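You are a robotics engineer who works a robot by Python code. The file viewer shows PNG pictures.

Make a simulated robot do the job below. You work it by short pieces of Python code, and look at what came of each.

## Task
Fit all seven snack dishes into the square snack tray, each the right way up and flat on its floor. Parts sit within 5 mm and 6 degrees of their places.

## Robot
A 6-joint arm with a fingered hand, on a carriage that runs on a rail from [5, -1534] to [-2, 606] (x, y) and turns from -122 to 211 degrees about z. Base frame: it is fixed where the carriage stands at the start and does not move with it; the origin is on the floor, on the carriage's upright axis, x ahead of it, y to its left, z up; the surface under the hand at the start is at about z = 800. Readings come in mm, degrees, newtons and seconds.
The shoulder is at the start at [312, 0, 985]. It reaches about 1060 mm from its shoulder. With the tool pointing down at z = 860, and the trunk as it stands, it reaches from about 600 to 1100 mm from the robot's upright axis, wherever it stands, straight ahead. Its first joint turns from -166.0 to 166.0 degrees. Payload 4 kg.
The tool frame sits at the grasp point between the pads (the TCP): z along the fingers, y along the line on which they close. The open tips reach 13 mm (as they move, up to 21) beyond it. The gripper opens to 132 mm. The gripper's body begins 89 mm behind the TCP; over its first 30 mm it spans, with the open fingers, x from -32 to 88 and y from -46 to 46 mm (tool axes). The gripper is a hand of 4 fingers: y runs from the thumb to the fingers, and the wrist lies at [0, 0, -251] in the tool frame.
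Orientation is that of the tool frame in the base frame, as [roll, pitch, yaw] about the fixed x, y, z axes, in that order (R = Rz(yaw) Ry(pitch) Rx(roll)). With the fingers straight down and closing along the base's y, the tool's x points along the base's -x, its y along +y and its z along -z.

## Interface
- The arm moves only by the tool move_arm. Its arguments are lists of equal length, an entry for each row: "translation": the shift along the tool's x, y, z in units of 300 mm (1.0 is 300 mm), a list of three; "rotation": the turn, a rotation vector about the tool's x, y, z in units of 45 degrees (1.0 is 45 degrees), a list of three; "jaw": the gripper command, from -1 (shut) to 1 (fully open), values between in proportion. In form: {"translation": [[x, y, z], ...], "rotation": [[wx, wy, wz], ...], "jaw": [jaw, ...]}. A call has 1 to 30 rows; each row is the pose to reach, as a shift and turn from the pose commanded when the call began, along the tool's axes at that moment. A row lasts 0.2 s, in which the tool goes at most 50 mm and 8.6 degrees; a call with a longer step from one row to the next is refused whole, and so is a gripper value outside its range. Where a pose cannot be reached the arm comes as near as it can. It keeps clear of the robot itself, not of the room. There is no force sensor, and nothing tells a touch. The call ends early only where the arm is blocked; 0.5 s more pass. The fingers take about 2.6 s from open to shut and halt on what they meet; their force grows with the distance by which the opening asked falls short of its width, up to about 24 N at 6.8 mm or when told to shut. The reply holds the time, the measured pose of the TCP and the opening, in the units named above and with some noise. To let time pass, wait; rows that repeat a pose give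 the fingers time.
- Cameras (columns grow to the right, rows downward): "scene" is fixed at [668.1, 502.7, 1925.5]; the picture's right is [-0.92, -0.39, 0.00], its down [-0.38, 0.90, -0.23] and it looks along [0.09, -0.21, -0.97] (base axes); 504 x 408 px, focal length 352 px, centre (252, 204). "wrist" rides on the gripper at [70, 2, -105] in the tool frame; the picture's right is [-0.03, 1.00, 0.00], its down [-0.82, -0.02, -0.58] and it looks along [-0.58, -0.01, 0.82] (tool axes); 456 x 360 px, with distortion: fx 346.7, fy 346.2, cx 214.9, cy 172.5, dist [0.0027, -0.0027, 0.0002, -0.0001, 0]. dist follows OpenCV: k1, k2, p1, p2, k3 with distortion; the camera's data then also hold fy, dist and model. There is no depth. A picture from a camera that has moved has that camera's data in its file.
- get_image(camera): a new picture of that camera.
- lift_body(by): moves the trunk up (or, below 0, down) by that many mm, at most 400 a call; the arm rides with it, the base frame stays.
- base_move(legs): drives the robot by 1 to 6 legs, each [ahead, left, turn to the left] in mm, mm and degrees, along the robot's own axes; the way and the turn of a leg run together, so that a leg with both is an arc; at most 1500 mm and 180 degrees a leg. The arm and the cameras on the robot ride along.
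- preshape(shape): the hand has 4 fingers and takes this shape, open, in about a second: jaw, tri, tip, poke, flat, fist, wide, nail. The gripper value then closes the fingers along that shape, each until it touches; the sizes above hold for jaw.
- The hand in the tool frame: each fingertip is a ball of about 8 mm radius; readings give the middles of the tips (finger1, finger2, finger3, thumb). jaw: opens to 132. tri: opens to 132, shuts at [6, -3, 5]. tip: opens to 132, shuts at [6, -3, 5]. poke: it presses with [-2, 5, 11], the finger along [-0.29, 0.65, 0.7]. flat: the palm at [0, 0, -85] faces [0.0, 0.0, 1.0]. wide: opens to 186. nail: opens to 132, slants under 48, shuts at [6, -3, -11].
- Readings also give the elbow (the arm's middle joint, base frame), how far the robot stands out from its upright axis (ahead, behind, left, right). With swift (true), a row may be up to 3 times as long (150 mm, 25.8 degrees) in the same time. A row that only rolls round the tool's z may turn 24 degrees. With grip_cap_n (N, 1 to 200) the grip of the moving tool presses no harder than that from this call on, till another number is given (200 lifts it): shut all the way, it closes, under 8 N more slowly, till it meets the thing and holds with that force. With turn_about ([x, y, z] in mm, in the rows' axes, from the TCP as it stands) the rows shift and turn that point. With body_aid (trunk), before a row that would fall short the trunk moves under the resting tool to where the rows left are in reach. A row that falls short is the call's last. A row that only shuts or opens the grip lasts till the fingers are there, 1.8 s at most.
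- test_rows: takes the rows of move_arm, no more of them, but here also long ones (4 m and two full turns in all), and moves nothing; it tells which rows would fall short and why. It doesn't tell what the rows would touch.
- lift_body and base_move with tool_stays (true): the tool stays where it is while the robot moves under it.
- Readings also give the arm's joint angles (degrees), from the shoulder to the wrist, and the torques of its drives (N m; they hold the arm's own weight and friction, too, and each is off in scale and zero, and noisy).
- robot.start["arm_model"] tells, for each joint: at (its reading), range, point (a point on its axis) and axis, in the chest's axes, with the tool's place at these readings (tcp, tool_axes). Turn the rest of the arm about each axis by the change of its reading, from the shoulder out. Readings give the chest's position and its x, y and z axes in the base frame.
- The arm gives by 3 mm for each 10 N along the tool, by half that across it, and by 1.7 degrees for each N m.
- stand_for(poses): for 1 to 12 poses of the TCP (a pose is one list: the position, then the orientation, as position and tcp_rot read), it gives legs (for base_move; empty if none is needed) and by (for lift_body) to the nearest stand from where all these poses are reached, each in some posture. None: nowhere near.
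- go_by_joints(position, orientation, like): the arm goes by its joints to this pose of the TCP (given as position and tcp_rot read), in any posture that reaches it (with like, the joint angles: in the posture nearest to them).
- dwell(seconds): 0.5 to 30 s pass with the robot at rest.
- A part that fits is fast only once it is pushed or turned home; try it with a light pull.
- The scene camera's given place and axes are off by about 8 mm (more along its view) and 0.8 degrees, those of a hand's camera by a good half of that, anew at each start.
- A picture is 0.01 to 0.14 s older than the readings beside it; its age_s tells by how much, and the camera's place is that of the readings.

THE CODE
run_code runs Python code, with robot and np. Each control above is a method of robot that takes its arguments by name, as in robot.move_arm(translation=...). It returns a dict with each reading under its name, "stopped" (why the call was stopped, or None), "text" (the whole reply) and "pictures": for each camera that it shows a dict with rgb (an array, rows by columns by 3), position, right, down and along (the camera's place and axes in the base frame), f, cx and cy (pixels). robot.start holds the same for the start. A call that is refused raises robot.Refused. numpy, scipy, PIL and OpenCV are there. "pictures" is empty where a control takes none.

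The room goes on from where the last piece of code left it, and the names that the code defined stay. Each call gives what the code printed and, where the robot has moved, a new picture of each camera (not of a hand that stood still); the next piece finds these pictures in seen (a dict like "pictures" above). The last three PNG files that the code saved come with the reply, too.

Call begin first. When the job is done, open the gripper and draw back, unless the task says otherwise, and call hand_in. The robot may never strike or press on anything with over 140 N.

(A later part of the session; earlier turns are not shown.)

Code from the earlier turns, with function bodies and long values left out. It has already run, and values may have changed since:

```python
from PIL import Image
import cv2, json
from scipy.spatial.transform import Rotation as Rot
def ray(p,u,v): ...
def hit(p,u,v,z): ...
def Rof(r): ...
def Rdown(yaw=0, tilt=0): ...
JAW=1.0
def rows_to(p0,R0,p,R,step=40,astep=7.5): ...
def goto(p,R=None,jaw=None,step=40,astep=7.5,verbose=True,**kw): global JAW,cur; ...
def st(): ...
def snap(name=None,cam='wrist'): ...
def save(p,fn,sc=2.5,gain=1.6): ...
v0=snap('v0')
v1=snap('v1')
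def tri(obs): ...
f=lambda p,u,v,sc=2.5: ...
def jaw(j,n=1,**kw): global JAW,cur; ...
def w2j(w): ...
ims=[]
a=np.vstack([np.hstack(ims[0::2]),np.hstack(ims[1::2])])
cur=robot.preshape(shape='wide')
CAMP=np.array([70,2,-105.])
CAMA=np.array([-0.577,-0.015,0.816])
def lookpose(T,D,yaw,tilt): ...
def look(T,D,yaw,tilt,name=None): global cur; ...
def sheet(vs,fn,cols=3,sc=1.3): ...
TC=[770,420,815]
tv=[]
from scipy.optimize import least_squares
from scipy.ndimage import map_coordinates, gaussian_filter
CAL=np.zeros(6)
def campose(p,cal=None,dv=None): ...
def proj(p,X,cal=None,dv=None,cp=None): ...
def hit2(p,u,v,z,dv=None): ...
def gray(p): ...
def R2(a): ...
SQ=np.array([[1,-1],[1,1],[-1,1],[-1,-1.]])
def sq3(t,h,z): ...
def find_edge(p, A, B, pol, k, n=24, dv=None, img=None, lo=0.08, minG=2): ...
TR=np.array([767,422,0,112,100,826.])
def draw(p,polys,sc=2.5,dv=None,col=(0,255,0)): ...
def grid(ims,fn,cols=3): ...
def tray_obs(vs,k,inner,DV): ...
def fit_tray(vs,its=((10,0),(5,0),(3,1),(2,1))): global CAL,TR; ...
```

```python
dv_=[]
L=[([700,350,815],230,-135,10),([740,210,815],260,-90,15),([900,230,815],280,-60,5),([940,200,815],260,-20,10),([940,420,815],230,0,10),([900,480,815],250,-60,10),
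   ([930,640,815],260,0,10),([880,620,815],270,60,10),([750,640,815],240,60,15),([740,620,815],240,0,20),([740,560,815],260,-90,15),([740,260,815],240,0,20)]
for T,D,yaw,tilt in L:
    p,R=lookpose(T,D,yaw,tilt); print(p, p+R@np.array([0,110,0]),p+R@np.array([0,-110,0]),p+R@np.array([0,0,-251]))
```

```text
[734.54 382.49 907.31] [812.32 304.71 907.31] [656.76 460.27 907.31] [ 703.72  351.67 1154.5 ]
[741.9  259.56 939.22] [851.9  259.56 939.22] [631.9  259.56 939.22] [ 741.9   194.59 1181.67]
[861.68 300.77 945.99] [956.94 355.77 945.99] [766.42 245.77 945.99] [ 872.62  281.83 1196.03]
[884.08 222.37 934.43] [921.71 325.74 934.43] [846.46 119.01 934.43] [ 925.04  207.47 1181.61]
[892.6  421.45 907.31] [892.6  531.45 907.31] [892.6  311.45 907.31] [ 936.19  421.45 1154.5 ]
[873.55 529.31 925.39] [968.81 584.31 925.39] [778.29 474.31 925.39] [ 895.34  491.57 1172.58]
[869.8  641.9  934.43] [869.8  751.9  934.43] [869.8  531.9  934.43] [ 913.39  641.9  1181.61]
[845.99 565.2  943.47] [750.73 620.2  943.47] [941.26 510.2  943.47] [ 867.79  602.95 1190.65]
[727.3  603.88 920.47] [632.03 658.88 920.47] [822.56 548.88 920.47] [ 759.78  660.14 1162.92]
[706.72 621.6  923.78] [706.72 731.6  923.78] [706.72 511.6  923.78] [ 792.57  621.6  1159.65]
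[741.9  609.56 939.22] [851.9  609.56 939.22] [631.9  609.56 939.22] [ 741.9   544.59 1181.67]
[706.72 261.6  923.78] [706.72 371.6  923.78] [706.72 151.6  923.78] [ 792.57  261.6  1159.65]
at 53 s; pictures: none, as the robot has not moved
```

```python
for T,D,yaw,tilt in L:
    dv_.append(look(T,D,yaw,tilt))
sheet(dv_[:6],'a.png');sheet(dv_[6:],'b.png')
```

```text
t 54.5 p [734.3, 379.8, 908.2] rot [-179.9, -10.1, 44.9] w 185.7 j [10.3, 9.4, 0.0, 126.4, 13.1, 39.2, 25.2]  
t 56.9 p [740.6, 264.3, 939.1] rot [-180.0, -15.0, 89.8] w 185.7 j [27.4, 16.9, 0.0, 110.9, 15.3, 60.1, -35.6]  
t 59.3 p [862.9, 297.6, 943.2] rot [179.8, -4.9, 120.0] w 185.7 j [14.2, 27.4, 0.0, 92.0, 4.0, 64.0, -45.9]  
t 61.4 p [882.6, 223.5, 933.6] rot [-180.0, -10.4, 159.8] w 185.7 j [19.1, 37.4, 0.0, 76.4, 0.0, 76.5, -88.9]  
t 63.4 p [894.3, 422.0, 907.7] rot [-179.9, -9.7, -179.6] w 185.7 j [0.0, 35.6, 0.0, 84.0, 0.0, 70.2, -90.2]  
t 66.0 p [870.5, 529.9, 926.6] rot [-179.8, -10.0, 119.7] w 185.7 j [-6.9, 29.7, 0.0, 91.5, 10.2, 63.3, -27.6]  
t 68.7 p [869.8, 640.9, 934.2] rot [-179.9, -10.1, -179.8] w 185.7 j [-20.0, 36.6, 0.0, 78.0, 3.5, 75.0, -71.2]  
t 71.3 p [847.7, 565.1, 944.2] rot [-179.9, -9.8, -120.2] w 185.7 j [-18.0, 28.7, 0.0, 90.3, -7.1, 68.4, -128.7]  
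t 73.1 p [726.7, 604.7, 920.3] rot [179.8, -15.2, -120.1] w 185.7 j [-28.1, 21.2, 0.0, 107.3, -8.6, 64.8, -117.1]  
t 75.8 p [705.4, 621.2, 923.3] rot [179.8, -19.9, -179.8] w 185.7 j [-22.5, 22.8, 0.0, 105.4, 8.0, 70.4, -71.4]  
t 79.2 p [742.9, 609.7, 939.4] rot [-179.9, -15.1, 90.2] w 185.7 j [-15.8, 13.0, 0.0, 116.4, 19.6, 48.2, 3.1]  
t 82.7 p [705.2, 262.5, 924.5] rot [-179.8, -19.8, 179.9] w 185.7 j [18.3, 20.7, 0.0, 108.4, -6.6, 69.9, -104.6]
at 83 s; pictures: scene, wrist, a.png, b.png
```

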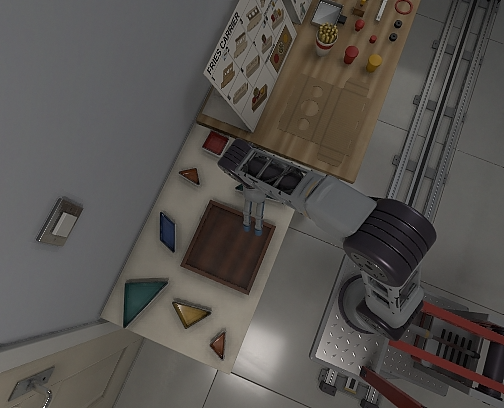

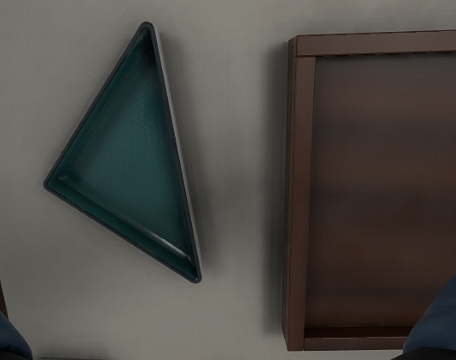

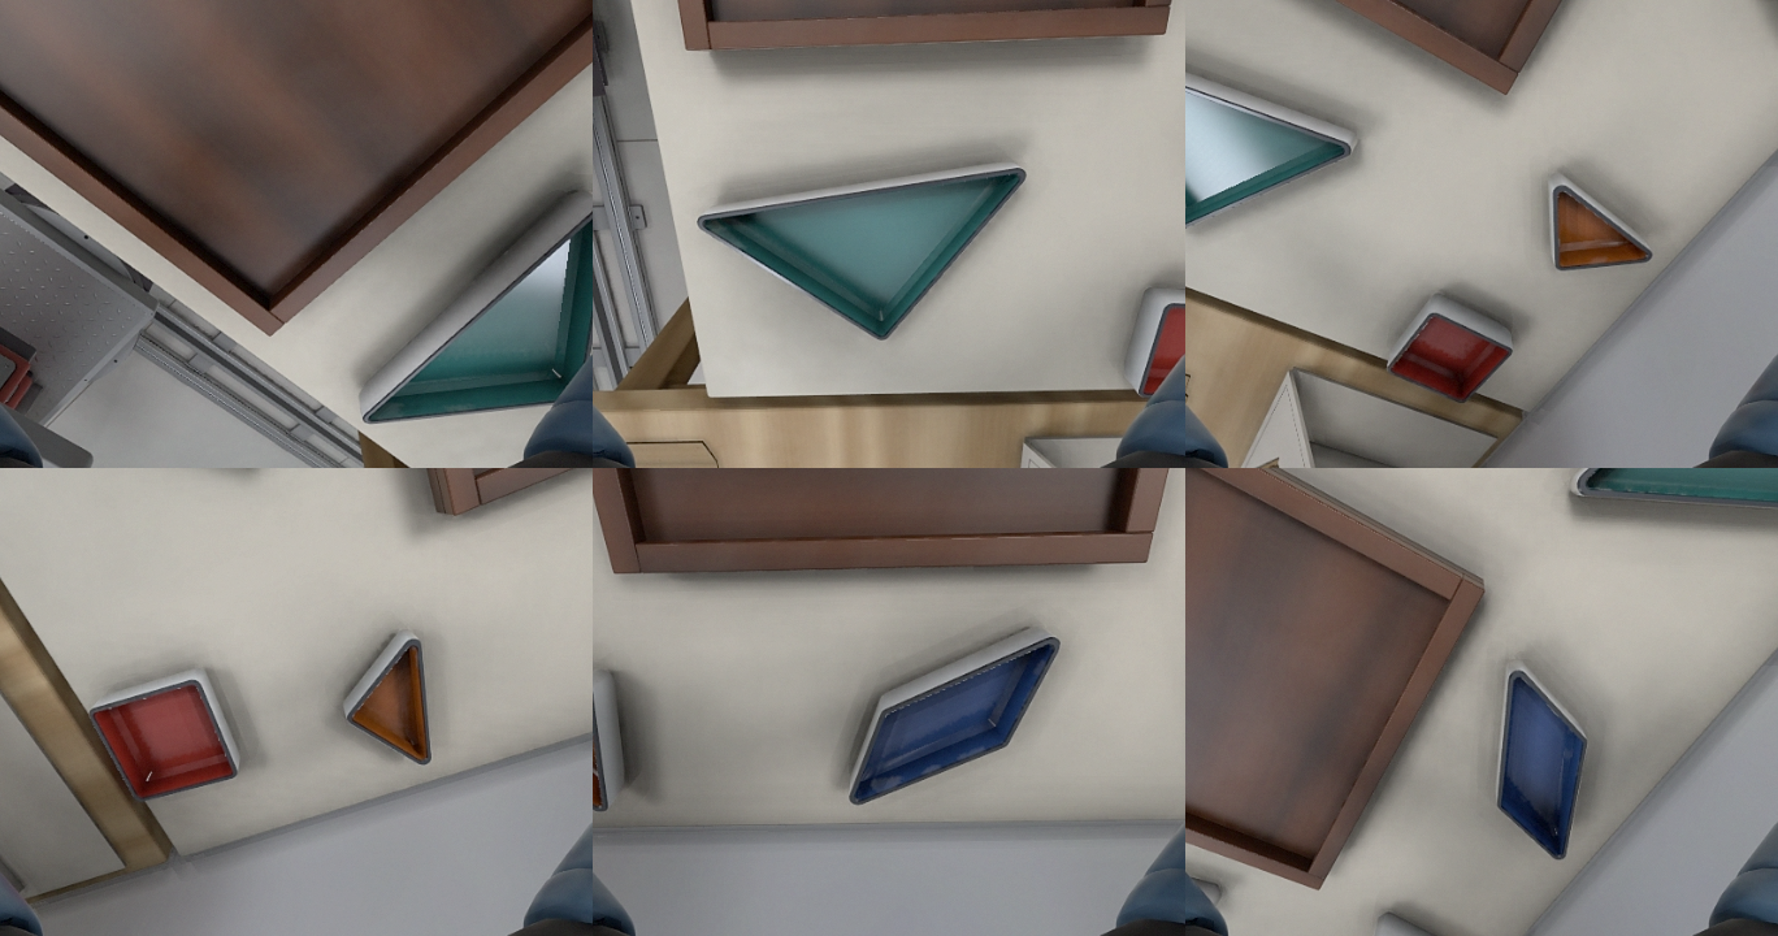

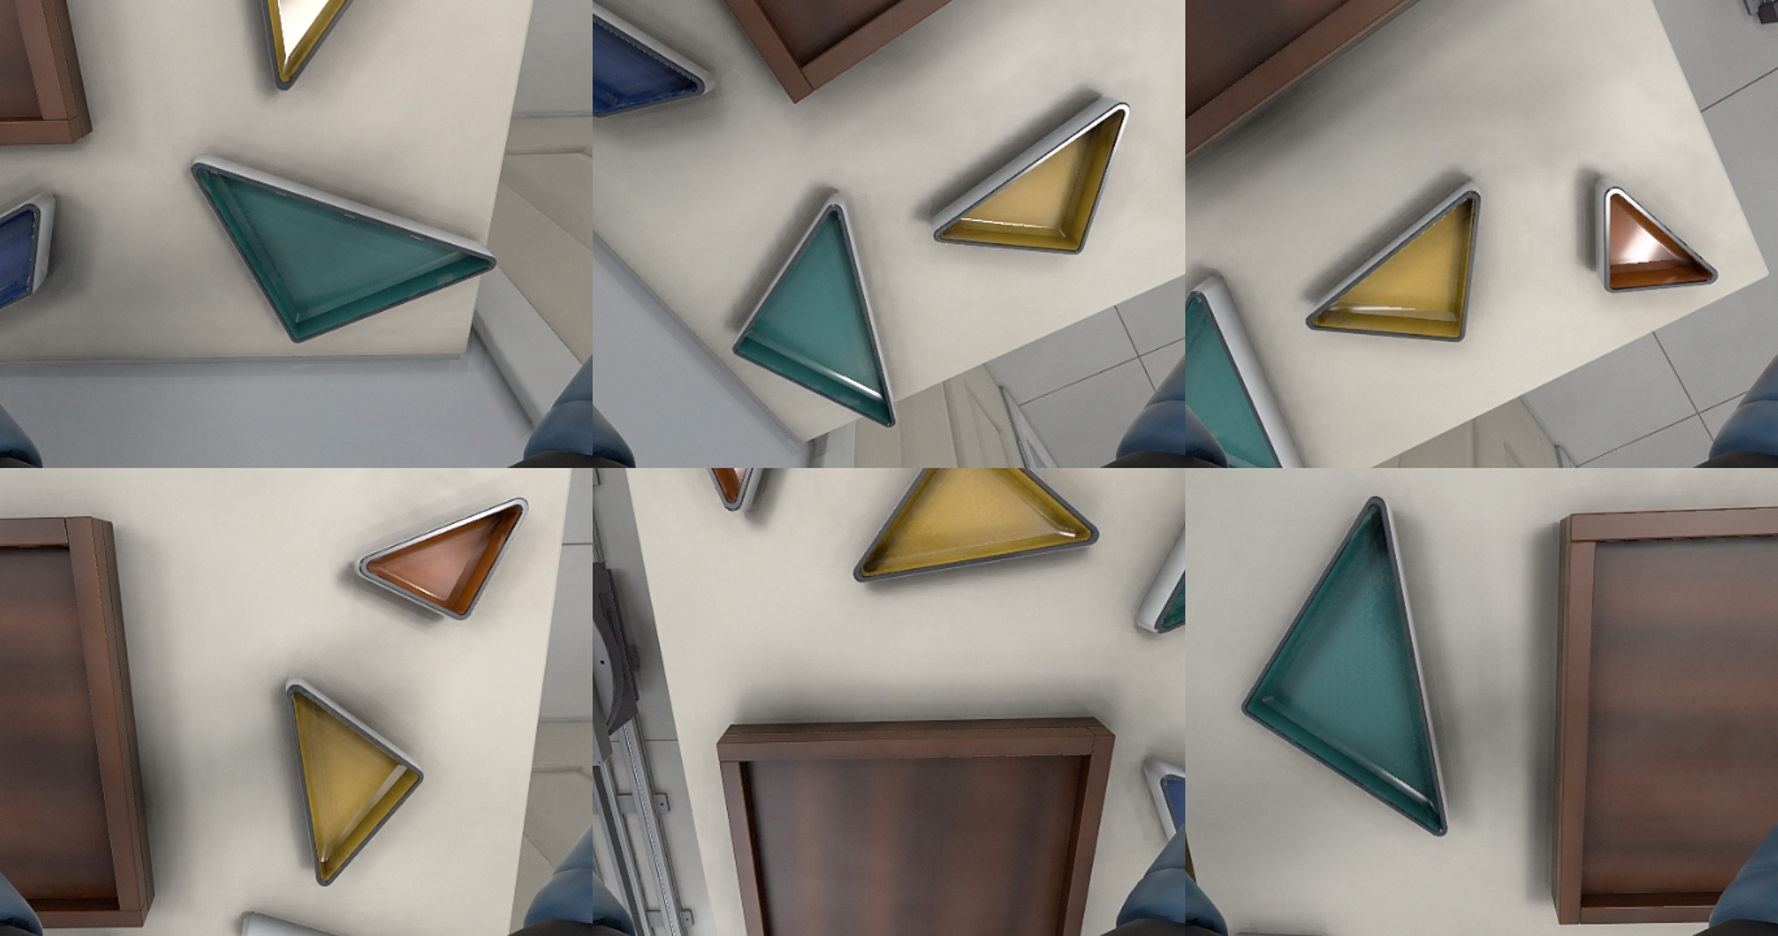

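```python
def inset(V,g):
    n=len(V);out=[]
    for i in range(n):
        a,b,c=V[i-1],V[i],V[(i+1)%n]
        e1=(b-a)/np.linalg.norm(b-a);e2=(c-b)/np.linalg.norm(c-b)
        n1=np.array([-e1[1],e1[0]]);n2=np.array([-e2[1],e2[0]])
        out.append(b+g*(n1+n2)/(1+n1@n2))
    return np.array(out)
s2=np.sqrt(2)
def T_(h): return np.array([[-h,-h/3],[h,-h/3],[0,2*h/3]])   # ccw, hypotenuse first, origin at centroid
UNIT={'big':T_(2),'med':T_(s2),'small':T_(1),'sq':SQ*s2/2,'parA':np.array([[-1.5,-.5],[.5,-.5],[1.5,.5],[-.5,.5]]),'parB':np.array([[-.5,-.5],[1.5,-.5],[.5,.5],[-1.5,.5]])}
def dish2(kind,pose,u,g): return inset(UNIT[kind]*u,g)@R2(pose[2]).T+np.array(pose[:2])
def H(iv,ox,oy,pts): return np.array([hit2(dv_[iv],(a-ox)/1.3-.5,(b-oy)/1.3-.5,823)[:2] for a,b in pts])
init={'big1':('big',H(1,593,0,[(700,220),(1025,172),(882,340)])),'red':('sq',H(3,0,468,[(90,710),(200,678),(240,775),(138,800)])),
'or1':('small',H(3,0,468,[(415,638),(345,715),(430,765)])),'blue':('par',H(4,593,468,[(1060,637),(885,708),(850,805),(1007,745)])),
'big2':('big',H(6,0,0,[(190,162),(497,262),(295,343)])),'yel':('med',H(9,0,468,[(287,683),(424,776),(323,887)])),'or2':('small',H(9,0,468,[(357,567),(527,502),(462,620)]))}
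D={};KIND={}
for k,(kind,C) in init.items():
    best=None
    for kd in (['parA','parB'] if kind=='par' else [kind]):
        for th in np.arange(-180,180,1.):
            V=dish2(kd,[*C.mean(0),th],50,4);e=np.linalg.norm(V[:,None]-C[None],axis=2).min(0).sum()
            if best is None or e<best[0]:best=(e,kd,th)
    KIND[k]=best[1];D[k]=np.array([*C.mean(0),best[2]]);print(k,best,D[k],np.linalg.norm(C-np.roll(C,1,0),axis=1))
```

```text
big1 (np.float64(4.913435338369928), 'big', np.float64(-173.0)) [ 733.83  203.52 -173.  ] [127.68 178.29 129.27]
red (np.float64(12.539550633820427), 'sq', np.float64(-5.0)) [939.73 127.37  -5.  ] [66.35 67.23 67.22 67.7 ]
or1 (np.float64(6.360953419978694), 'small', np.float64(169.0)) [967.07 259.05 169.  ] [81.97 57.14 62.89]
blue (np.float64(8.863072773233522), 'parA', np.float64(-65.0)) [957.64 456.45 -65.  ] [61.22 88.77 63.98 91.46]
big2 (np.float64(5.102912424924722), 'big', np.float64(-110.0)) [ 949.14  667.6  -110.  ] [131.1  181.14 129.32]
yel (np.float64(5.372411319259444), 'med', np.float64(8.0)) [791.83 653.1    8.  ] [124.23  90.12  88.18]
or2 (np.float64(2.9181174704717003), 'small', np.float64(-71.0)) [676.85 700.06 -71.  ] [58.02 81.38 58.64]
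at 83 s; pictures: none, as the robot has not moved
```

```python
U=50.0;G={k:3. for k in D};ZR=823.
names=list(D)
def d3(k,pose=None,g=None,z=None): 
    V=dish2(KIND[k],D[k] if pose is None else pose,U,G[k] if g is None else g);return np.c_[V,np.full(len(V),ZR if z is None else z)]
def dish_obs(vs,k_,DV,keys):
    obs=[]
    for iv,p in enumerate(vs):
        for k in keys:
            Q=d3(k)
            if np.linalg.norm(p['position']-Q.mean(0))>380: continue
            for e in range(len(Q)):
                A,B=Q[e],Q[(e+1)%len(Q)];ln=np.linalg.norm(B-A)
                L=find_edge(p,A,B,1,k_,n=int(ln/7),dv=DV[iv],lo=11/ln,minG=6)
                if len(L)>3: obs.append((iv,k,e,np.array([l[0] for l in L]),np.array([l[1] for l in L]),np.array([l[2] for l in L])))
    return obs
vs=tv+dv_; DV=np.zeros((len(vs),6))
from scipy.sparse import lil_matrix
for kk in (6,4,2.5,2):
    ob1=tray_obs(vs,min(kk,4),kk<3,DV); ob2=dish_obs(vs,kk,DV,names)
    def res(x):
        t=x[:6];cal=x[6:12];z=x[12];dd=x[13:41].reshape(7,4);dv=x[41:].reshape(-1,6);r=[]
        cps=[campose(p,cal,d) for p,d in zip(vs,dv)]
        Qs=[sq3(t,t[3],t[5]),sq3(t,t[4],t[5])]
        for iv,typ,e,ts,uv,nn in ob1:
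            Q=Qs[typ];X=Q[e]+(Q[(e+1)%4]-Q[e])*ts[:,None]
            r.append(((proj(vs[iv],X,cp=cps[iv])-uv)*nn).sum(1)/0.6)
        Qd={k:d3(k,dd[i,:3],dd[i,3],z) for i,k in enumerate(names)}
        for iv,k,e,ts,uv,nn in ob2:
            Q=Qd[k];X=Q[e]+(Q[(e+1)%len(Q)]-Q[e])*ts[:,None]
            r.append(((proj(vs[iv],X,cp=cps[iv])-uv)*nn).sum(1)/0.6)
        r.append(cal/np.array([5,5,5,.5,.5,.5]));r.append((dv/np.array([.3,.3,.3,.1,.1,.1])).ravel());r.append([(t[3]-t[4]-12)/3])
        return np.concatenate(r)
    x0=np.r_[TR,CAL,ZR,np.array([[*D[k],G[k]] for k in names]).ravel(),DV.ravel()]
    so=least_squares(res,x0,loss='soft_l1',max_nfev=8,x_scale='jac');x=so.x
    TR=x[:6];CAL=x[6:12];ZR=x[12];DV=x[41:].reshape(-1,6)
    for i,k in enumerate(names): D[k]=x[13+4*i:16+4*i].copy();G[k]=x[16+4*i]
    print(TR,CAL,ZR,np.sqrt(np.mean(so.fun**2))*.6,len(so.fun))
for k in names: print(k,D[k],G[k])
print(DV.std(0)); print('sd',np.sqrt(np.diag(np.linalg.inv(so.jac.T@so.jac)))[:17])
grid([draw(vs[i],[d3(k) for k in names if np.linalg.norm(vs[i]['position']-d3(k).mean(0))<380],2,DV[i]) for i in (7,9,10,15)],'a.png',2)
```

```text
[763.72 422.68  -0.05 112.61 100.65 828.13] [ 0.43 -0.46  0.16 -0.04 -0.12  0.21] 823.5027181338587 0.639557856782907 1529
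[764.   422.82   0.12 113.09 101.09 826.78] [-0.23 -0.02  0.29  0.07  0.03  0.06] 823.4816747174672 0.512454464156407 1624
[763.91 422.79   0.15 113.05 101.34 826.59] [-0.27 -0.03  0.47  0.1   0.04  0.06] 823.0945296995884 0.34056267039464344 2185
[763.92 422.91   0.13 113.03 101.32 826.38] [-0.14 -0.12  0.75  0.11  0.    0.05] 822.6080311979065 0.3060646961441081 2186
big1 [ 733.42  204.9  -172.76] 1.3534348251675505
red [939.95 128.87  -4.14] 1.4930510085289224
or1 [967.04 261.87 170.77] 1.2951380475513032
blue [958.   456.76 -64.31] 1.2909523010811386
big2 [ 948.43  668.34 -110.09] 1.2581546007460254
yel [790.59 652.17   7.88] 1.3788335308033082
or2 [675.32 699.03 -70.29] 2.442286083690073
[0.32 0.14 0.85 0.1  0.1  0.08]
sd [0.2  0.21 0.07 0.15 0.14 1.6  0.25 0.65 1.43 0.06 0.06 0.07 1.62 0.37 0.39 0.1  0.08]
at 83 s; pictures: a.png
```

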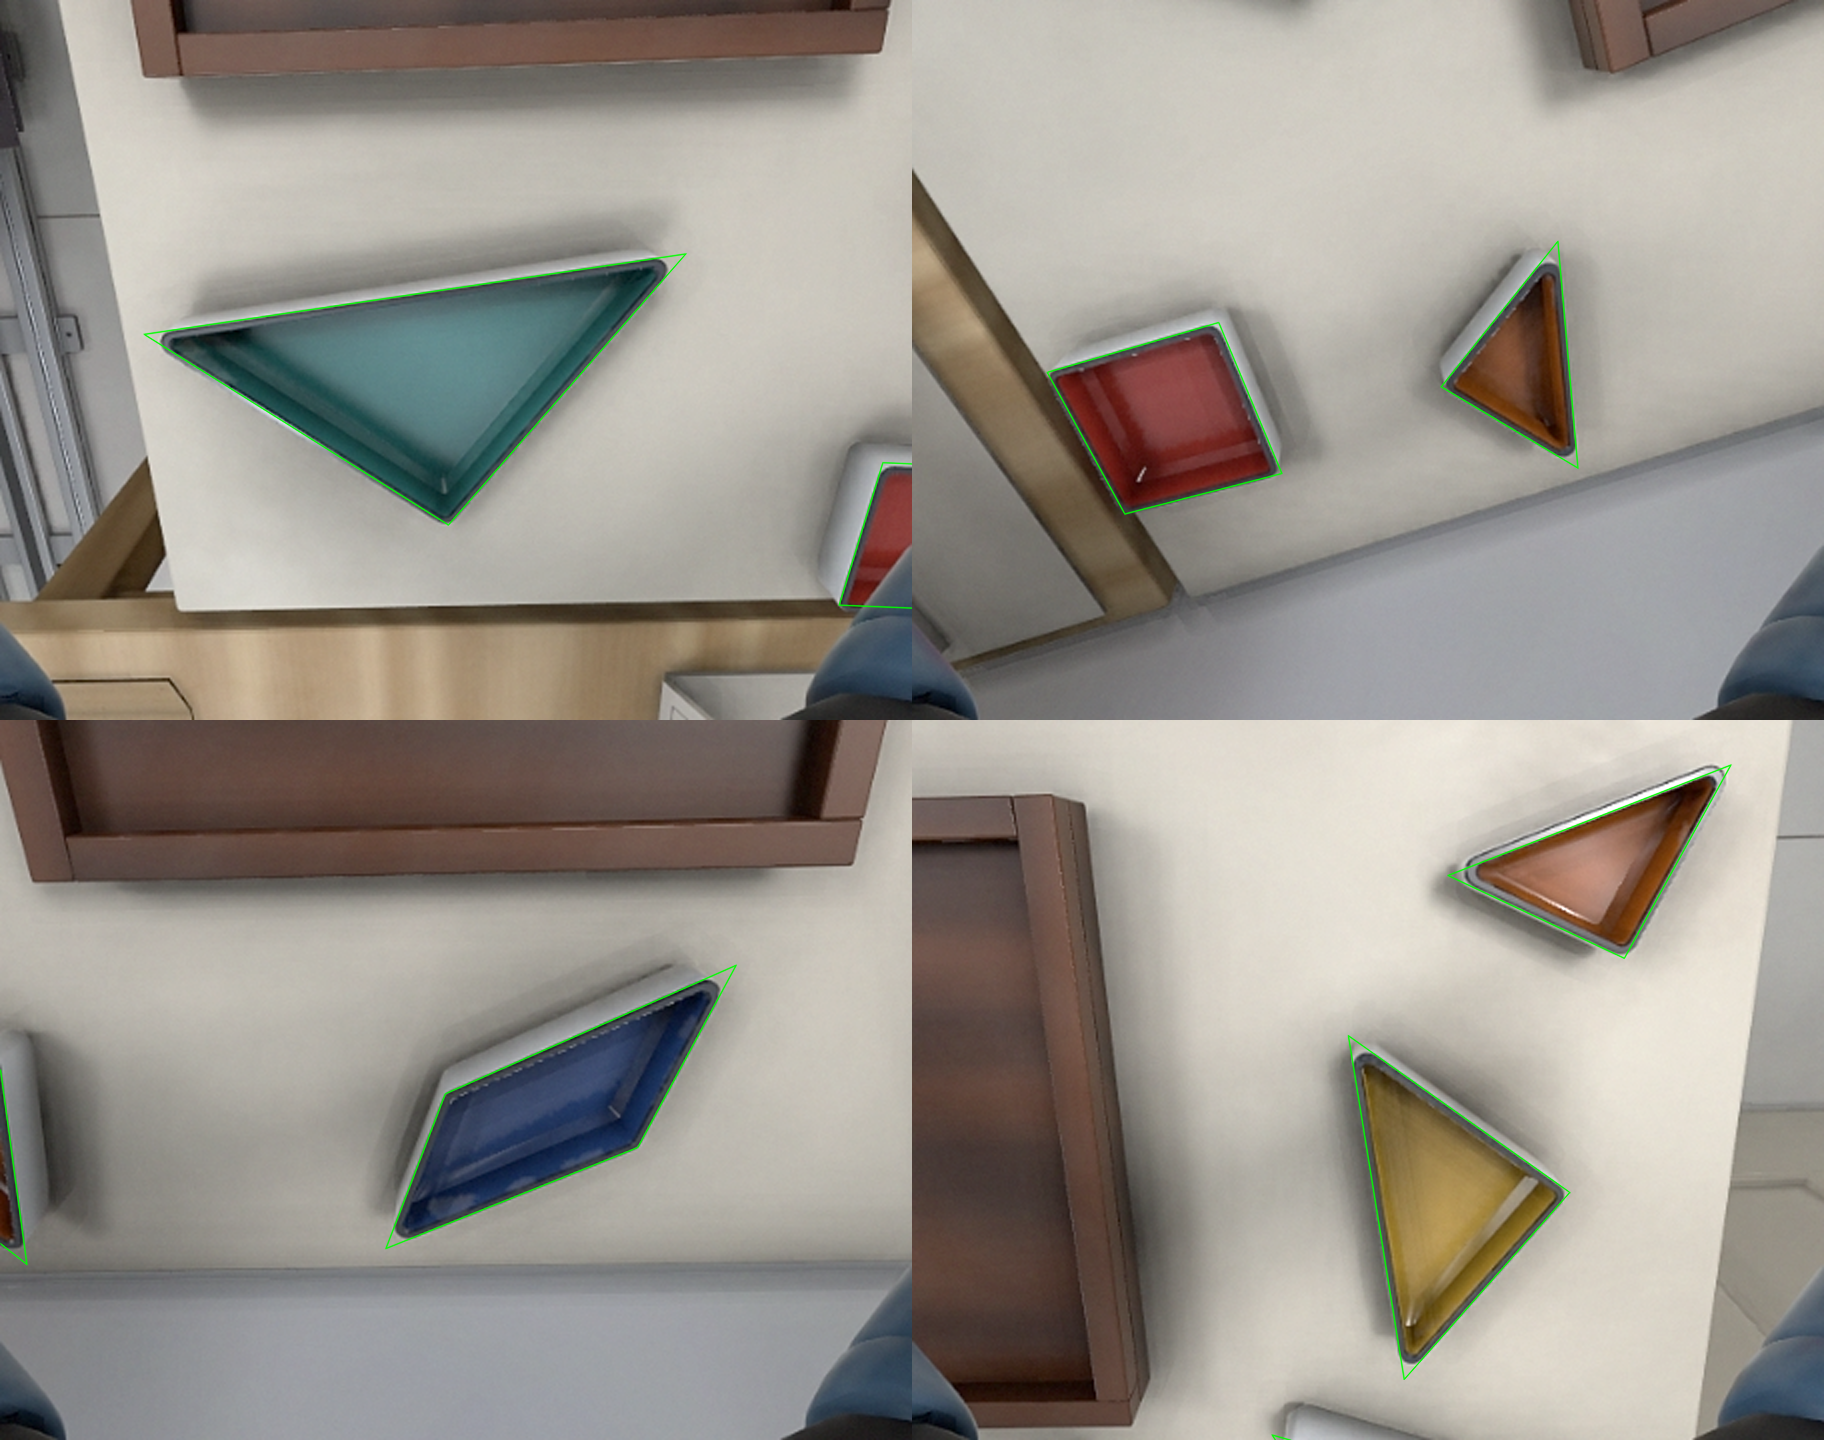

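```python
def face(p,A,B,z0,z1,dv=None,sc=8,ext=0):
    A=np.array(A[:2]);B=np.array(B[:2]);ln=np.linalg.norm(B-A);e=(B-A)/ln
    ss=np.arange(-ext,ln+ext,1/sc);zs=np.arange(z1,z0,-1/sc)
    X=np.concatenate([np.broadcast_to((A+ss[:,None]*e)[None],(len(zs),len(ss),2)),np.broadcast_to(zs[:,None,None],(len(zs),len(ss),1))],2)
    uv=proj(p,X.reshape(-1,3),dv=dv).reshape(len(zs),len(ss),2).astype(np.float32)
    a=cv2.remap(p['rgb'],uv[...,0],uv[...,1],cv2.INTER_CUBIC)
    a=np.clip(255*(a/255.)**0.7*1.5,0,255).astype(np.uint8)
    for z in range(int(z0)+1,int(z1)):
        if z%5==0:
            y=int((z1-z)*sc);cv2.line(a,(0,y),(25,y),(0,255,0),1);cv2.putText(a,str(z),(28,y+4),0,0.4,(0,255,0))
    return a
Qi=sq3(TR,TR[4],0);Qo=sq3(TR,TR[3],0)
def seg(Q,e,a,b): 
    A,B=Q[e],Q[(e+1)%len(Q)];d=(B-A)/np.linalg.norm(B-A);return A+d*a,A+d*b
ims=[face(vs[2],*seg(Qi,0,130,210),790,835,DV[2]),face(vs[6],*seg(Qi,3,-5,75),790,835,DV[6]),face(vs[15],*seg(Qo,1,-5,75),790,835,DV[15]),face(vs[17],*seg(Qo,3,-5,75),790,835,DV[17])]
Qr=d3('red');print(Qr)
ims+= [face(vs[8],*seg(Qr,1,-6,74),790,835,DV[8]),face(v0,*seg(Qr,2,-6,74),790,835)]
w=min(i.shape[1] for i in ims)
grid([i[:,:w] for i in ims],'a.png',2)
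```

```text
[[971.28  92.65 822.61]
 [976.17 160.2  822.61]
 [908.62 165.09 822.61]
 [903.73  97.54 822.61]]
at 83 s; pictures: a.png
```

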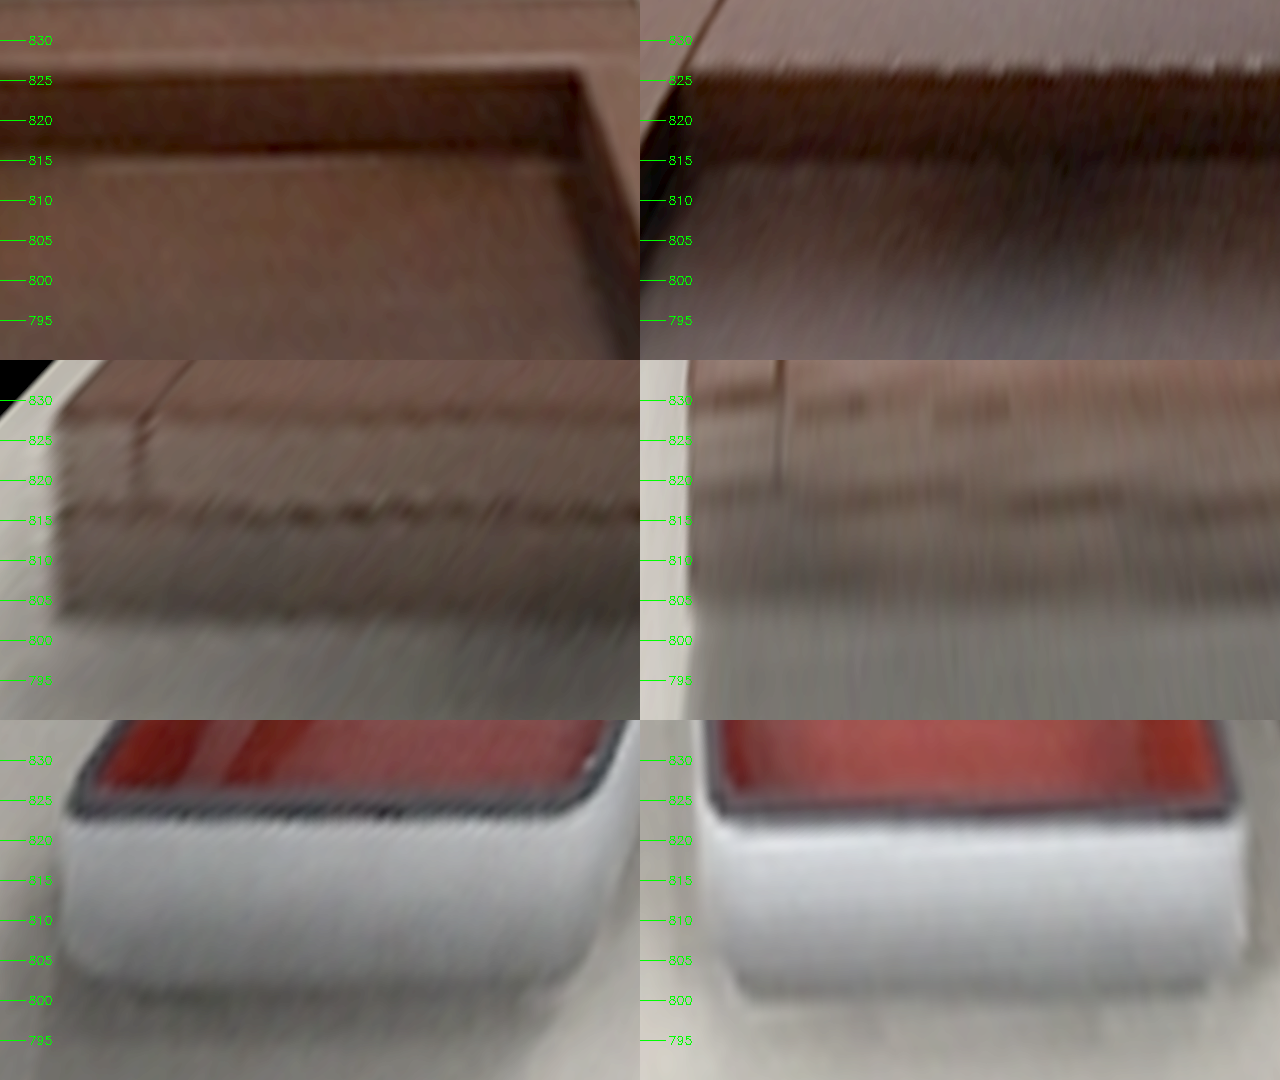

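```python
def tri2(obs):
    A=np.zeros((3,3));b=np.zeros(3);rs=[]
    for p,u,v in obs:
        c,Rc=campose(p);d=Rc@np.array([(u-p['cx'])/p['f'],(v-p['cy'])/p.get('fy',p['f']),1]);d/=np.linalg.norm(d);M=np.eye(3)-np.outer(d,d);A+=M;b+=M@c;rs.append((c,d))
    X=np.linalg.solve(A,b);return X,np.array([np.linalg.norm(np.cross(X-c,d)) for c,d in rs])
# wall line on the table, sign corners
for u,v in [(400,655),(900,650)]: print('wall',hit2(v0,u/2.5,v/2.5,800))
for u,v in [(200,628),(900,618)]: print('wall',hit2(v1,u/2.5,v/2.5,800))
print('wall',hit2(dv_[6],100/1.3,358/1.3,800),hit2(dv_[6],460/1.3,353/1.3,800))
print('sign foot',hit2(v0,197/2.5,374/2.5,800),hit2(v0,282/2.5,652/2.5,800))
print('table corner',tri2([(dv_[6],467/1.3-.5,353/1.3-.5),(dv_[7],(803-593)/1.3-.5,442/1.3-.5)]))
print('table corner',tri2([(dv_[2],(1522-1186)/1.3-.5,420/1.3-.5),(dv_[3],170/1.3-.5,(906-468)/1.3-.5)]))
# orthophoto at table height from two views to check the height of the table edge
for z in (797,800,803):
    print(z,hit2(tv[0],300/1.3-.5,11/1.3-.5,z)[0],hit2(tv[4],(660-593)/1.3-.5,(650-468)/1.3-.5,z)[0])
def table_edge(p,z):
    A=np.array([623,700,z]);B=np.array([623,120,z])
    L=find_edge(p,A,B,-1,14,n=60,minG=8)
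    return np.array([hit2(p,*l[1],z)[:2] for l in L])
for i in (0,1,3,4,5,6,7):
    for z in (800,):
        E=table_edge(vs[i],z)
        if len(E)>3: print(i,vs[i]['position'],len(E),np.median(E,0))
```

```text
wall [1039.14  106.    800.  ]
wall [1042.37  397.42  800.  ]
wall [1040.65  224.7   800.  ]
wall [1042.16  619.52  800.  ]
wall [1037.61  509.61  800.  ] [1037.27  762.66  800.  ]
sign foot [845.07  35.6  800.  ] [1034.74   37.61  800.  ]
table corner (array([1042.92,  770.33,  793.72]), array([0.5, 0.5]))
table corner (array([1034.67,   84.87,  828.42]), array([15.6, 15.6]))
797 613.5585554860864 610.133955989545
800 614.6490528029636 611.6687278202342
803 615.7395501198409 613.2034996509233
0 [ 739.8  422.4 1144.9] 25 [614.49 331.68]
1 [ 692.9  297.1 1121.6] 31 [615.14 530.09]
3 [ 690.1  504.4 1133.1] 16 [615.43 368.44]
4 [ 774.9  565.9 1119.5] 48 [616.33 367.2 ]
5 [ 876.5  516.7 1122.4] 44 [618.11 375.95]
6 [ 772.   414.7 1023.4] 35 [617.51 313.97]
7 [ 742.   303.9 1057. ] 20 [616.53 243.85]
at 83 s; pictures: none, as the robot has not moved
```

```python
cur=robot.preshape(shape='jaw')
def meas(n=2):
    global cur
    ps=[];Rs=[]
    for i in range(n):
        cur=robot.dwell(seconds=0.5);ps.append(cur['position']);Rs.append(Rof(cur))
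    return np.mean(ps,0),Rot.from_matrix(Rs).mean().as_matrix()
def rel(d,R0=None,rv=(0,0,0),n=1,**kw):
    # shift d and turn rv in base axes, from the commanded pose
    global cur
    if R0 is None:R0=Rof(cur)
    t=R0.T@np.array(d,float);w=R0.T@np.array(rv,float)
    cur=robot.move_arm(translation=[(t*(i+1)/n/300).tolist() for i in range(n)],rotation=[(w*(i+1)/n/45).tolist() for i in range(n)],jaw=[JAW]*n,**kw)
    if cur['stopped']: print('STOP',cur['stopped'])
    return cur
def fine(p,R,tol=0.35,atol=0.15,it=4,verbose=True):
    for i in range(it+1):
        pm,Rm=meas(2); d=np.array(p)-pm; rv=Rot.from_matrix(R@Rm.T).as_rotvec(degrees=True)
        if (np.abs(d).max()<tol and np.abs(rv).max()<atol) or i==it: break
        rel(d,Rm,rv,n=int(np.linalg.norm(d)//10)+1)
    if verbose: print('fine',i,'p',pm,'err',d,rv)
    return pm,Rm
goto([764,423,880],Rdown(0,0),jaw=w2j(14))
fine([764,423,880],Rdown(0,0))
for k in range(4):
    rel([0,0,-1]);print(meas(2)[0],cur['joint torques'])
for k in range(3):
    rel([1,0,0]);print(meas(2)[0])
for k in range(3):
    rel([0,1,0]);print(meas(2)[0])
for k in range(3):
    rel([-1,-1,0]);print(meas(2)[0])
```

```text
t 85.0 p [765.5, 421.5, 878.6] rot [-179.8, 0.2, 179.9] w 69.9 j [-0.2, 17.7, 0.0, 119.2, -0.1, 43.0, -89.4]  
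fine 4 p [763.4 423.7 879.8] err [ 0.6 -0.7  0.2] [-0.1  0.   0.1]
[764.4  423.5  880.55] [1.03, -22.79, -0.72, -5.86, 0.02, -0.05, -0.08]
[764.65 423.   878.8 ] [0.69, -22.94, -0.95, -5.78, -0.03, -0.08, -0.01]
[764.7 423.  878.8] [0.88, -23.0, -1.09, -5.69, 0.03, -0.07, -0.04]
[765.25 423.7  878.  ] [0.8, -23.24, -0.62, -5.79, 0.0, -0.07, -0.04]
[764.9 424.6 878.9]
[764.9 424.6 878.9]
[768.2 423.1 877.8]
[767.3  426.15 876.6 ]
[767.8 426.  878.2]
[767.95 425.9  879.  ]
[766.6 425.3 877.5]
[766.1 424.2 878.1]
[765.9 423.8 878. ]
at 111 s; pictures: scene, wrist
```

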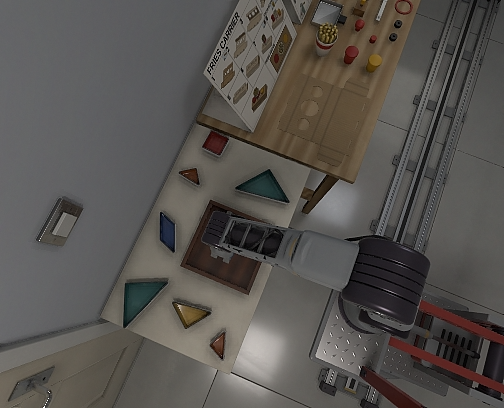

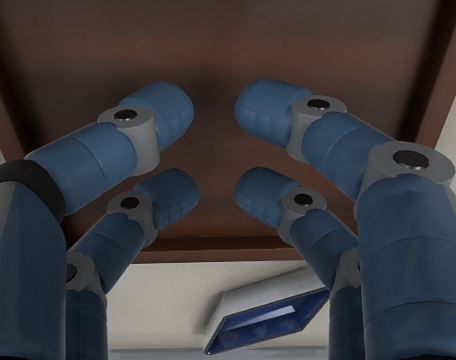

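```python
p,R=lookpose([755,423,820],290,0,25)
goto(p,R,jaw=1);jaw(1,2)
def locate(p,k0=5,prior=(2,2,2,.4,.4,.4)):
    dv=np.zeros(6)
    for k,inner in ((k0,0),(2.5,1),(2,1)):
        ob=tray_obs([p],k,inner,[dv]);Qs=[sq3(TR,TR[3],TR[5]),sq3(TR,TR[4],TR[5])]
        def res(x):
            cp=campose(p,None,x);r=[x/np.array(prior)]
            for iv,typ,e,ts,uv,nn in ob:
                Q=Qs[typ];X=Q[e]+(Q[(e+1)%4]-Q[e])*ts[:,None];r.append(((proj(p,X,cp=cp)-uv)*nn).sum(1)/0.4)
            return np.concatenate(r)
        so=least_squares(res,dv,loss='cauchy');dv=so.x
    return dv,len(so.fun),np.median(np.abs(so.fun))*.4
cmd=np.zeros(3);log=[]
for d in [(0,0,0),(0,0,0),(0,0,-1),(0,0,-1),(0,0,-1),(1,0,0),(1,0,0),(1,0,0),(0,1,0),(0,1,0),(0,1,0),(-.5,-.5,0),(-.5,-.5,0),(-.5,-.5,0),(0,0,10),(0,0,-10)]:
    rel(d,R);cmd+=d;pm,Rm=meas(1);v=snap();dv,n,e=locate(v)
    c,Rc=campose(v,None,dv)
    # image-based: where the tray centre is seen, expressed as a camera shift at fixed orientation
    if not log: Rc0=Rc;
    Y=(np.array([TR[0],TR[1],TR[5]])-c)@Rc; eq=np.array([TR[0],TR[1],TR[5]])-Rc0@Y
    if not log: pm0=pm;eq0=eq
    log.append(1);print('cmd',cmd,'read',pm-pm0,'img',eq-eq0,cur['tcp_rot'],n,round(e,2))
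```

```text
t 112.5 p [722.1, 424.5, 980.4] rot [-179.8, -25.0, 179.9] w 86.0 j [-0.4, 19.2, 0.0, 102.6, 0.1, 83.2, -89.4]  
cmd [0. 0. 0.] read [0. 0. 0.] img [0. 0. 0.] [-179.8, -25.0, 179.8] 198 0.09
cmd [0. 0. 0.] read [ 0.  -0.1  0. ] img [ 0.01 -0.01  0.  ] [-179.8, -25.0, 179.8] 198 0.09
cmd [ 0.  0. -1.] read [-1.   1.6 -0.5] img [-0.36  0.89 -0.95] [-179.8, -25.0, 179.8] 198 0.09
cmd [ 0.  0. -2.] read [ 0.2  0.6 -1. ] img [-0.39  0.85 -2.  ] [-179.8, -25.0, 179.8] 198 0.1
cmd [ 0.  0. -3.] read [-0.4 -0.2 -2.1] img [-0.84  0.7  -3.65] [-179.8, -25.0, 179.8] 198 0.11
cmd [ 1.  0. -3.] read [ 0.5  1.4 -3.6] img [ 0.09  1.08 -3.62] [-179.8, -25.0, 179.8] 198 0.09
cmd [ 2.  0. -3.] read [ 1.3  1.5 -2.6] img [ 0.8   0.88 -3.51] [-179.8, -25.0, 180.0] 198 0.1
cmd [ 3.  0. -3.] read [ 2.2  0.6 -3.2] img [ 1.74  1.35 -3.53] [-179.8, -25.0, 179.9] 198 0.1
cmd [ 3.  1. -3.] read [ 1.3  1.5 -3.8] img [ 1.38  2.26 -3.45] [-179.9, -25.0, 179.9] 198 0.1
cmd [ 3.  2. -3.] read [ 2.8  2.9 -2.8] img [ 2.28  2.71 -3.51] [-179.9, -25.1, 179.8] 198 0.09
cmd [ 3.  3. -3.] read [ 1.5  3.2 -3.4] img [ 1.91  3.6  -3.5 ] [-179.8, -25.0, 179.9] 198 0.09
cmd [ 2.5  2.5 -3. ] read [ 1.5  3.2 -3.4] img [ 1.92  3.59 -3.52] [-179.8, -25.0, 179.9] 198 0.09
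cmd [ 2.  2. -3.] read [ 0.2  3.3 -3.7] img [ 0.56  3.01 -3.  ] [-179.8, -25.0, 179.9] 198 0.1
cmd [ 1.5  1.5 -3. ] read [ 0.   3.1 -1.8] img [-0.35  2.6  -2.99] [-179.8, -25.0, 179.9] 198 0.1
cmd [1.5 1.5 7. ] read [0.9 2.7 7. ] img [0.54 3.08 6.83] [-179.8, -25.0, 179.9] 198 0.08
cmd [ 1.5  1.5 -3. ] read [ 0.5  1.5 -2.8] img [-0.32  2.62 -2.9 ] [-179.9, -25.0, 179.9] 198 0.1
at 129 s; pictures: scene, wrist
```

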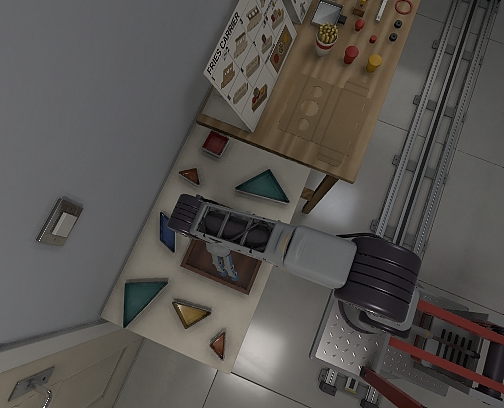

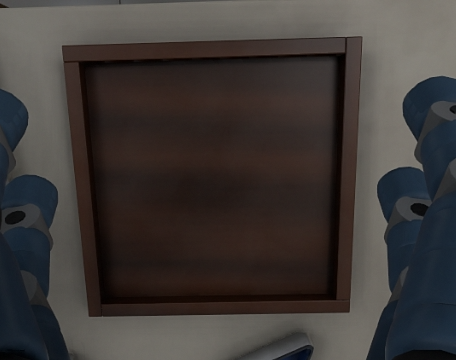

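```python
CP=None;CR=None
def sync():
    global CP,CR
    CP,CR=meas(1)
def mv(p=None,R=None,jaw_=None,step=35,astep=7.5,blend=0.35,quiet=False,settle=True,**kw):
    """move from the tracked commanded pose CP,CR to p,R"""
    global cur,JAW,CP,CR
    if jaw_ is not None: JAW=jaw_
    p=CP.copy() if p is None else np.array(p,float); R=CR.copy() if R is None else R
    d,rv,n=rows_to(CP,CR,p,R,step,astep)
    if n>30:
        f=28/n; mv(CP+CR@d*f,CR@Rot.from_rotvec(rv*f,degrees=True).as_matrix(),None,step,astep,0,True,False,**kw)
        if cur['stopped']: return cur
        return mv(p,R,None,step,astep,blend,quiet,settle,**kw)
    T=[(d*(i+1)/n/300).tolist() for i in range(n)]; W=[(rv*(i+1)/n/45).tolist() for i in range(n)]
    cur=robot.move_arm(translation=T,rotation=W,jaw=[JAW]*n,**kw)
    if cur['stopped']:
        print('STOPPED',cur['stopped']);st();sync();raise RuntimeError('stopped')
    if settle: cur=robot.dwell(seconds=0.5)
    pm=np.array(cur['position']);Rm=Rof(cur)
    err=pm-p; rerr=Rot.from_matrix(Rm@R.T).as_rotvec(degrees=True)
    CP=p+blend*err; CR=Rot.from_rotvec(blend*rerr,degrees=True).as_matrix()@R
    if not quiet: print('p',pm,'err',err,rerr,'w',cur['width'],'tq',cur['joint torques'])
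    return cur
sync()
R=Rdown(0,0)
mv([764,423,870],R,w2j(14),blend=.7);jaw(JAW,2)
mv([764,423,850],R,blend=.5);mv([764,423,838],R)
tq0=None
for z in np.arange(835,824,-1.):
    mv([CP[0],CP[1],z],None,blend=0)
    tq=cur['joint torques'][1]
    print('   ',z,np.array(cur['fingertips']).mean(0),np.abs(np.array(cur['fingertips'])[:,1]).mean())
    if tq0 is None: tq0=tq
    if abs(tq-tq0)>2.5: break
vp=snap()
mv([764,423,850],R,blend=0)
```

```text
p [764.9 424.7 868.3] err [ 0.9  1.7 -1.7] [-0.1 -0.1 -0.1] w 44.4 tq [0.47, -23.65, -0.98, -5.5, 0.02, -0.03, 0.03]
p [764.  422.3 849.6] err [ 0.  -0.7 -0.4] [-0.1 -0.1 -0.1] w 14.1 tq [0.73, -24.5, -0.91, -5.31, -0.01, -0.07, -0.05]
p [763.1 421.7 838.6] err [-0.9 -1.3  0.6] [-0.1 -0.1 -0.1] w 14.1 tq [0.47, -25.14, -0.93, -5.36, -0.04, -0.02, -0.06]
p [764.3 421.1 835.5] err [ 0.61 -1.44  0.5 ] [-0.07 -0.06 -0.07] w 14.1 tq [0.44, -24.55, -0.82, -5.5, 0.06, -0.08, -0.02]
    835.0 [ 0.08 -0.65  5.3 ] 13.950000000000001
p [763.2 422.7 834.8] err [-0.49  0.15  0.8 ] [-0.07 -0.06 -0.07] w 14.1 tq [0.78, -24.58, -0.74, -5.25, 0.0, -0.06, -0.06]
    834.0 [ 0.08 -0.65  5.3 ] 13.950000000000001
p [763.7 422.4 832.8] err [ 0.01 -0.15 -0.2 ] [-0.07 -0.06 -0.07] w 14.1 tq [0.9, -24.66, -0.9, -4.91, 0.0, -0.1, -0.08]
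    833.0 [ 0.08 -0.65  5.3 ] 13.950000000000001
p [763.1 423.2 832.4] err [-0.59  0.65  0.4 ] [-0.07 -0.06 -0.07] w 14.2 tq [0.99, -24.38, -0.98, -4.54, 0.0, -0.07, -0.03]
    832.0 [ 0.08 -0.65  5.3 ] 13.950000000000001
p [763.1 423.  832.1] err [-0.59  0.45  1.1 ] [-0.07 -0.06 -0.07] w 14.7 tq [0.08, -23.65, -0.51, -4.7, -0.03, -0.13, -0.05]
    831.0 [0.17 0.18 4.85] 14.875000000000002
p [763.1 422.9 832. ] err [-0.59  0.35  2.  ] [-0.07 -0.06 -0.17] w 15.0 tq [0.47, -21.58, -0.88, -4.29, 0.02, -0.14, -0.06]
    830.0 [0.17 0.18 4.85] 14.875000000000002
p [765.7 423.5 850.6] err [1.7 0.5 0.6] [-0.1 -0.   0.3] w 14.4 tq [0.45, -23.66, -1.02, -5.52, 0.01, -0.09, -0.06]
at 142 s; pictures: scene, wrist
```

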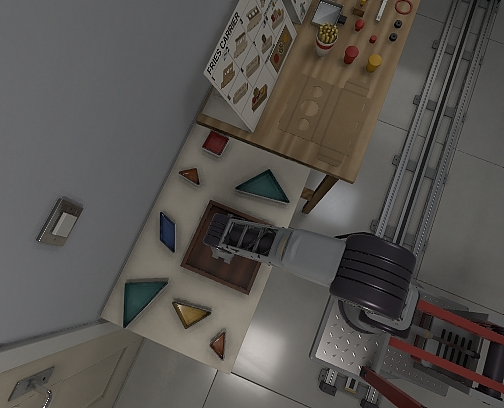

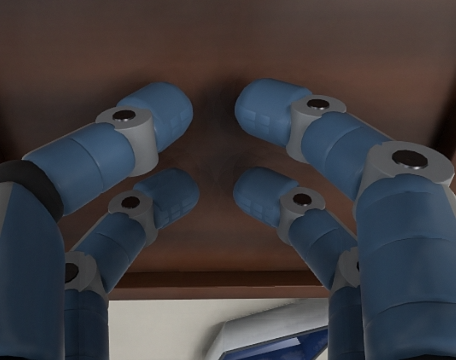

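```python
def toolproj(p,Xt):
    return proj(p,p['tcp']+np.atleast_2d(Xt)@p['R'].T)
v=snap()
print(v['R'].T@(v['position']-v['tcp']),v['R'].T@v['along'],v['R'].T@v['down'],v['R'].T@v['right'])
def overlay_tips(v,tips,sc=4,r=8):
    a=draw(v,[],sc)
    c,Rc=campose(v)
    for t in tips:
        X=v['tcp']+v['R']@np.array(t);d=X-c;n=np.linalg.norm(d);d/=n
        e1=np.cross(d,[0,1,0.1]);e1/=np.linalg.norm(e1);e2=np.cross(d,e1)
        th=np.linspace(0,2*np.pi,40);C=X+r*(np.cos(th)[:,None]*e1+np.sin(th)[:,None]*e2)
        uv=(proj(v,C)+.5)*sc-.5;cv2.polylines(a,[(uv*16).astype(np.int32)],True,(255,255,0),1,cv2.LINE_AA,4)
    return a
a=overlay_tips(v,[[18,15,5],[-18,15,5],[18,-15,5],[-18,-15,5]])
Image.fromarray(a[200:1200,200:1600]).save('a.png')
```

```text
[  70.9    -0.41 -104.7 ] [-0.58 -0.02  0.82] [-0.82 -0.02 -0.58] [-0.03  1.    0.  ]
at 142 s; pictures: a.png
```

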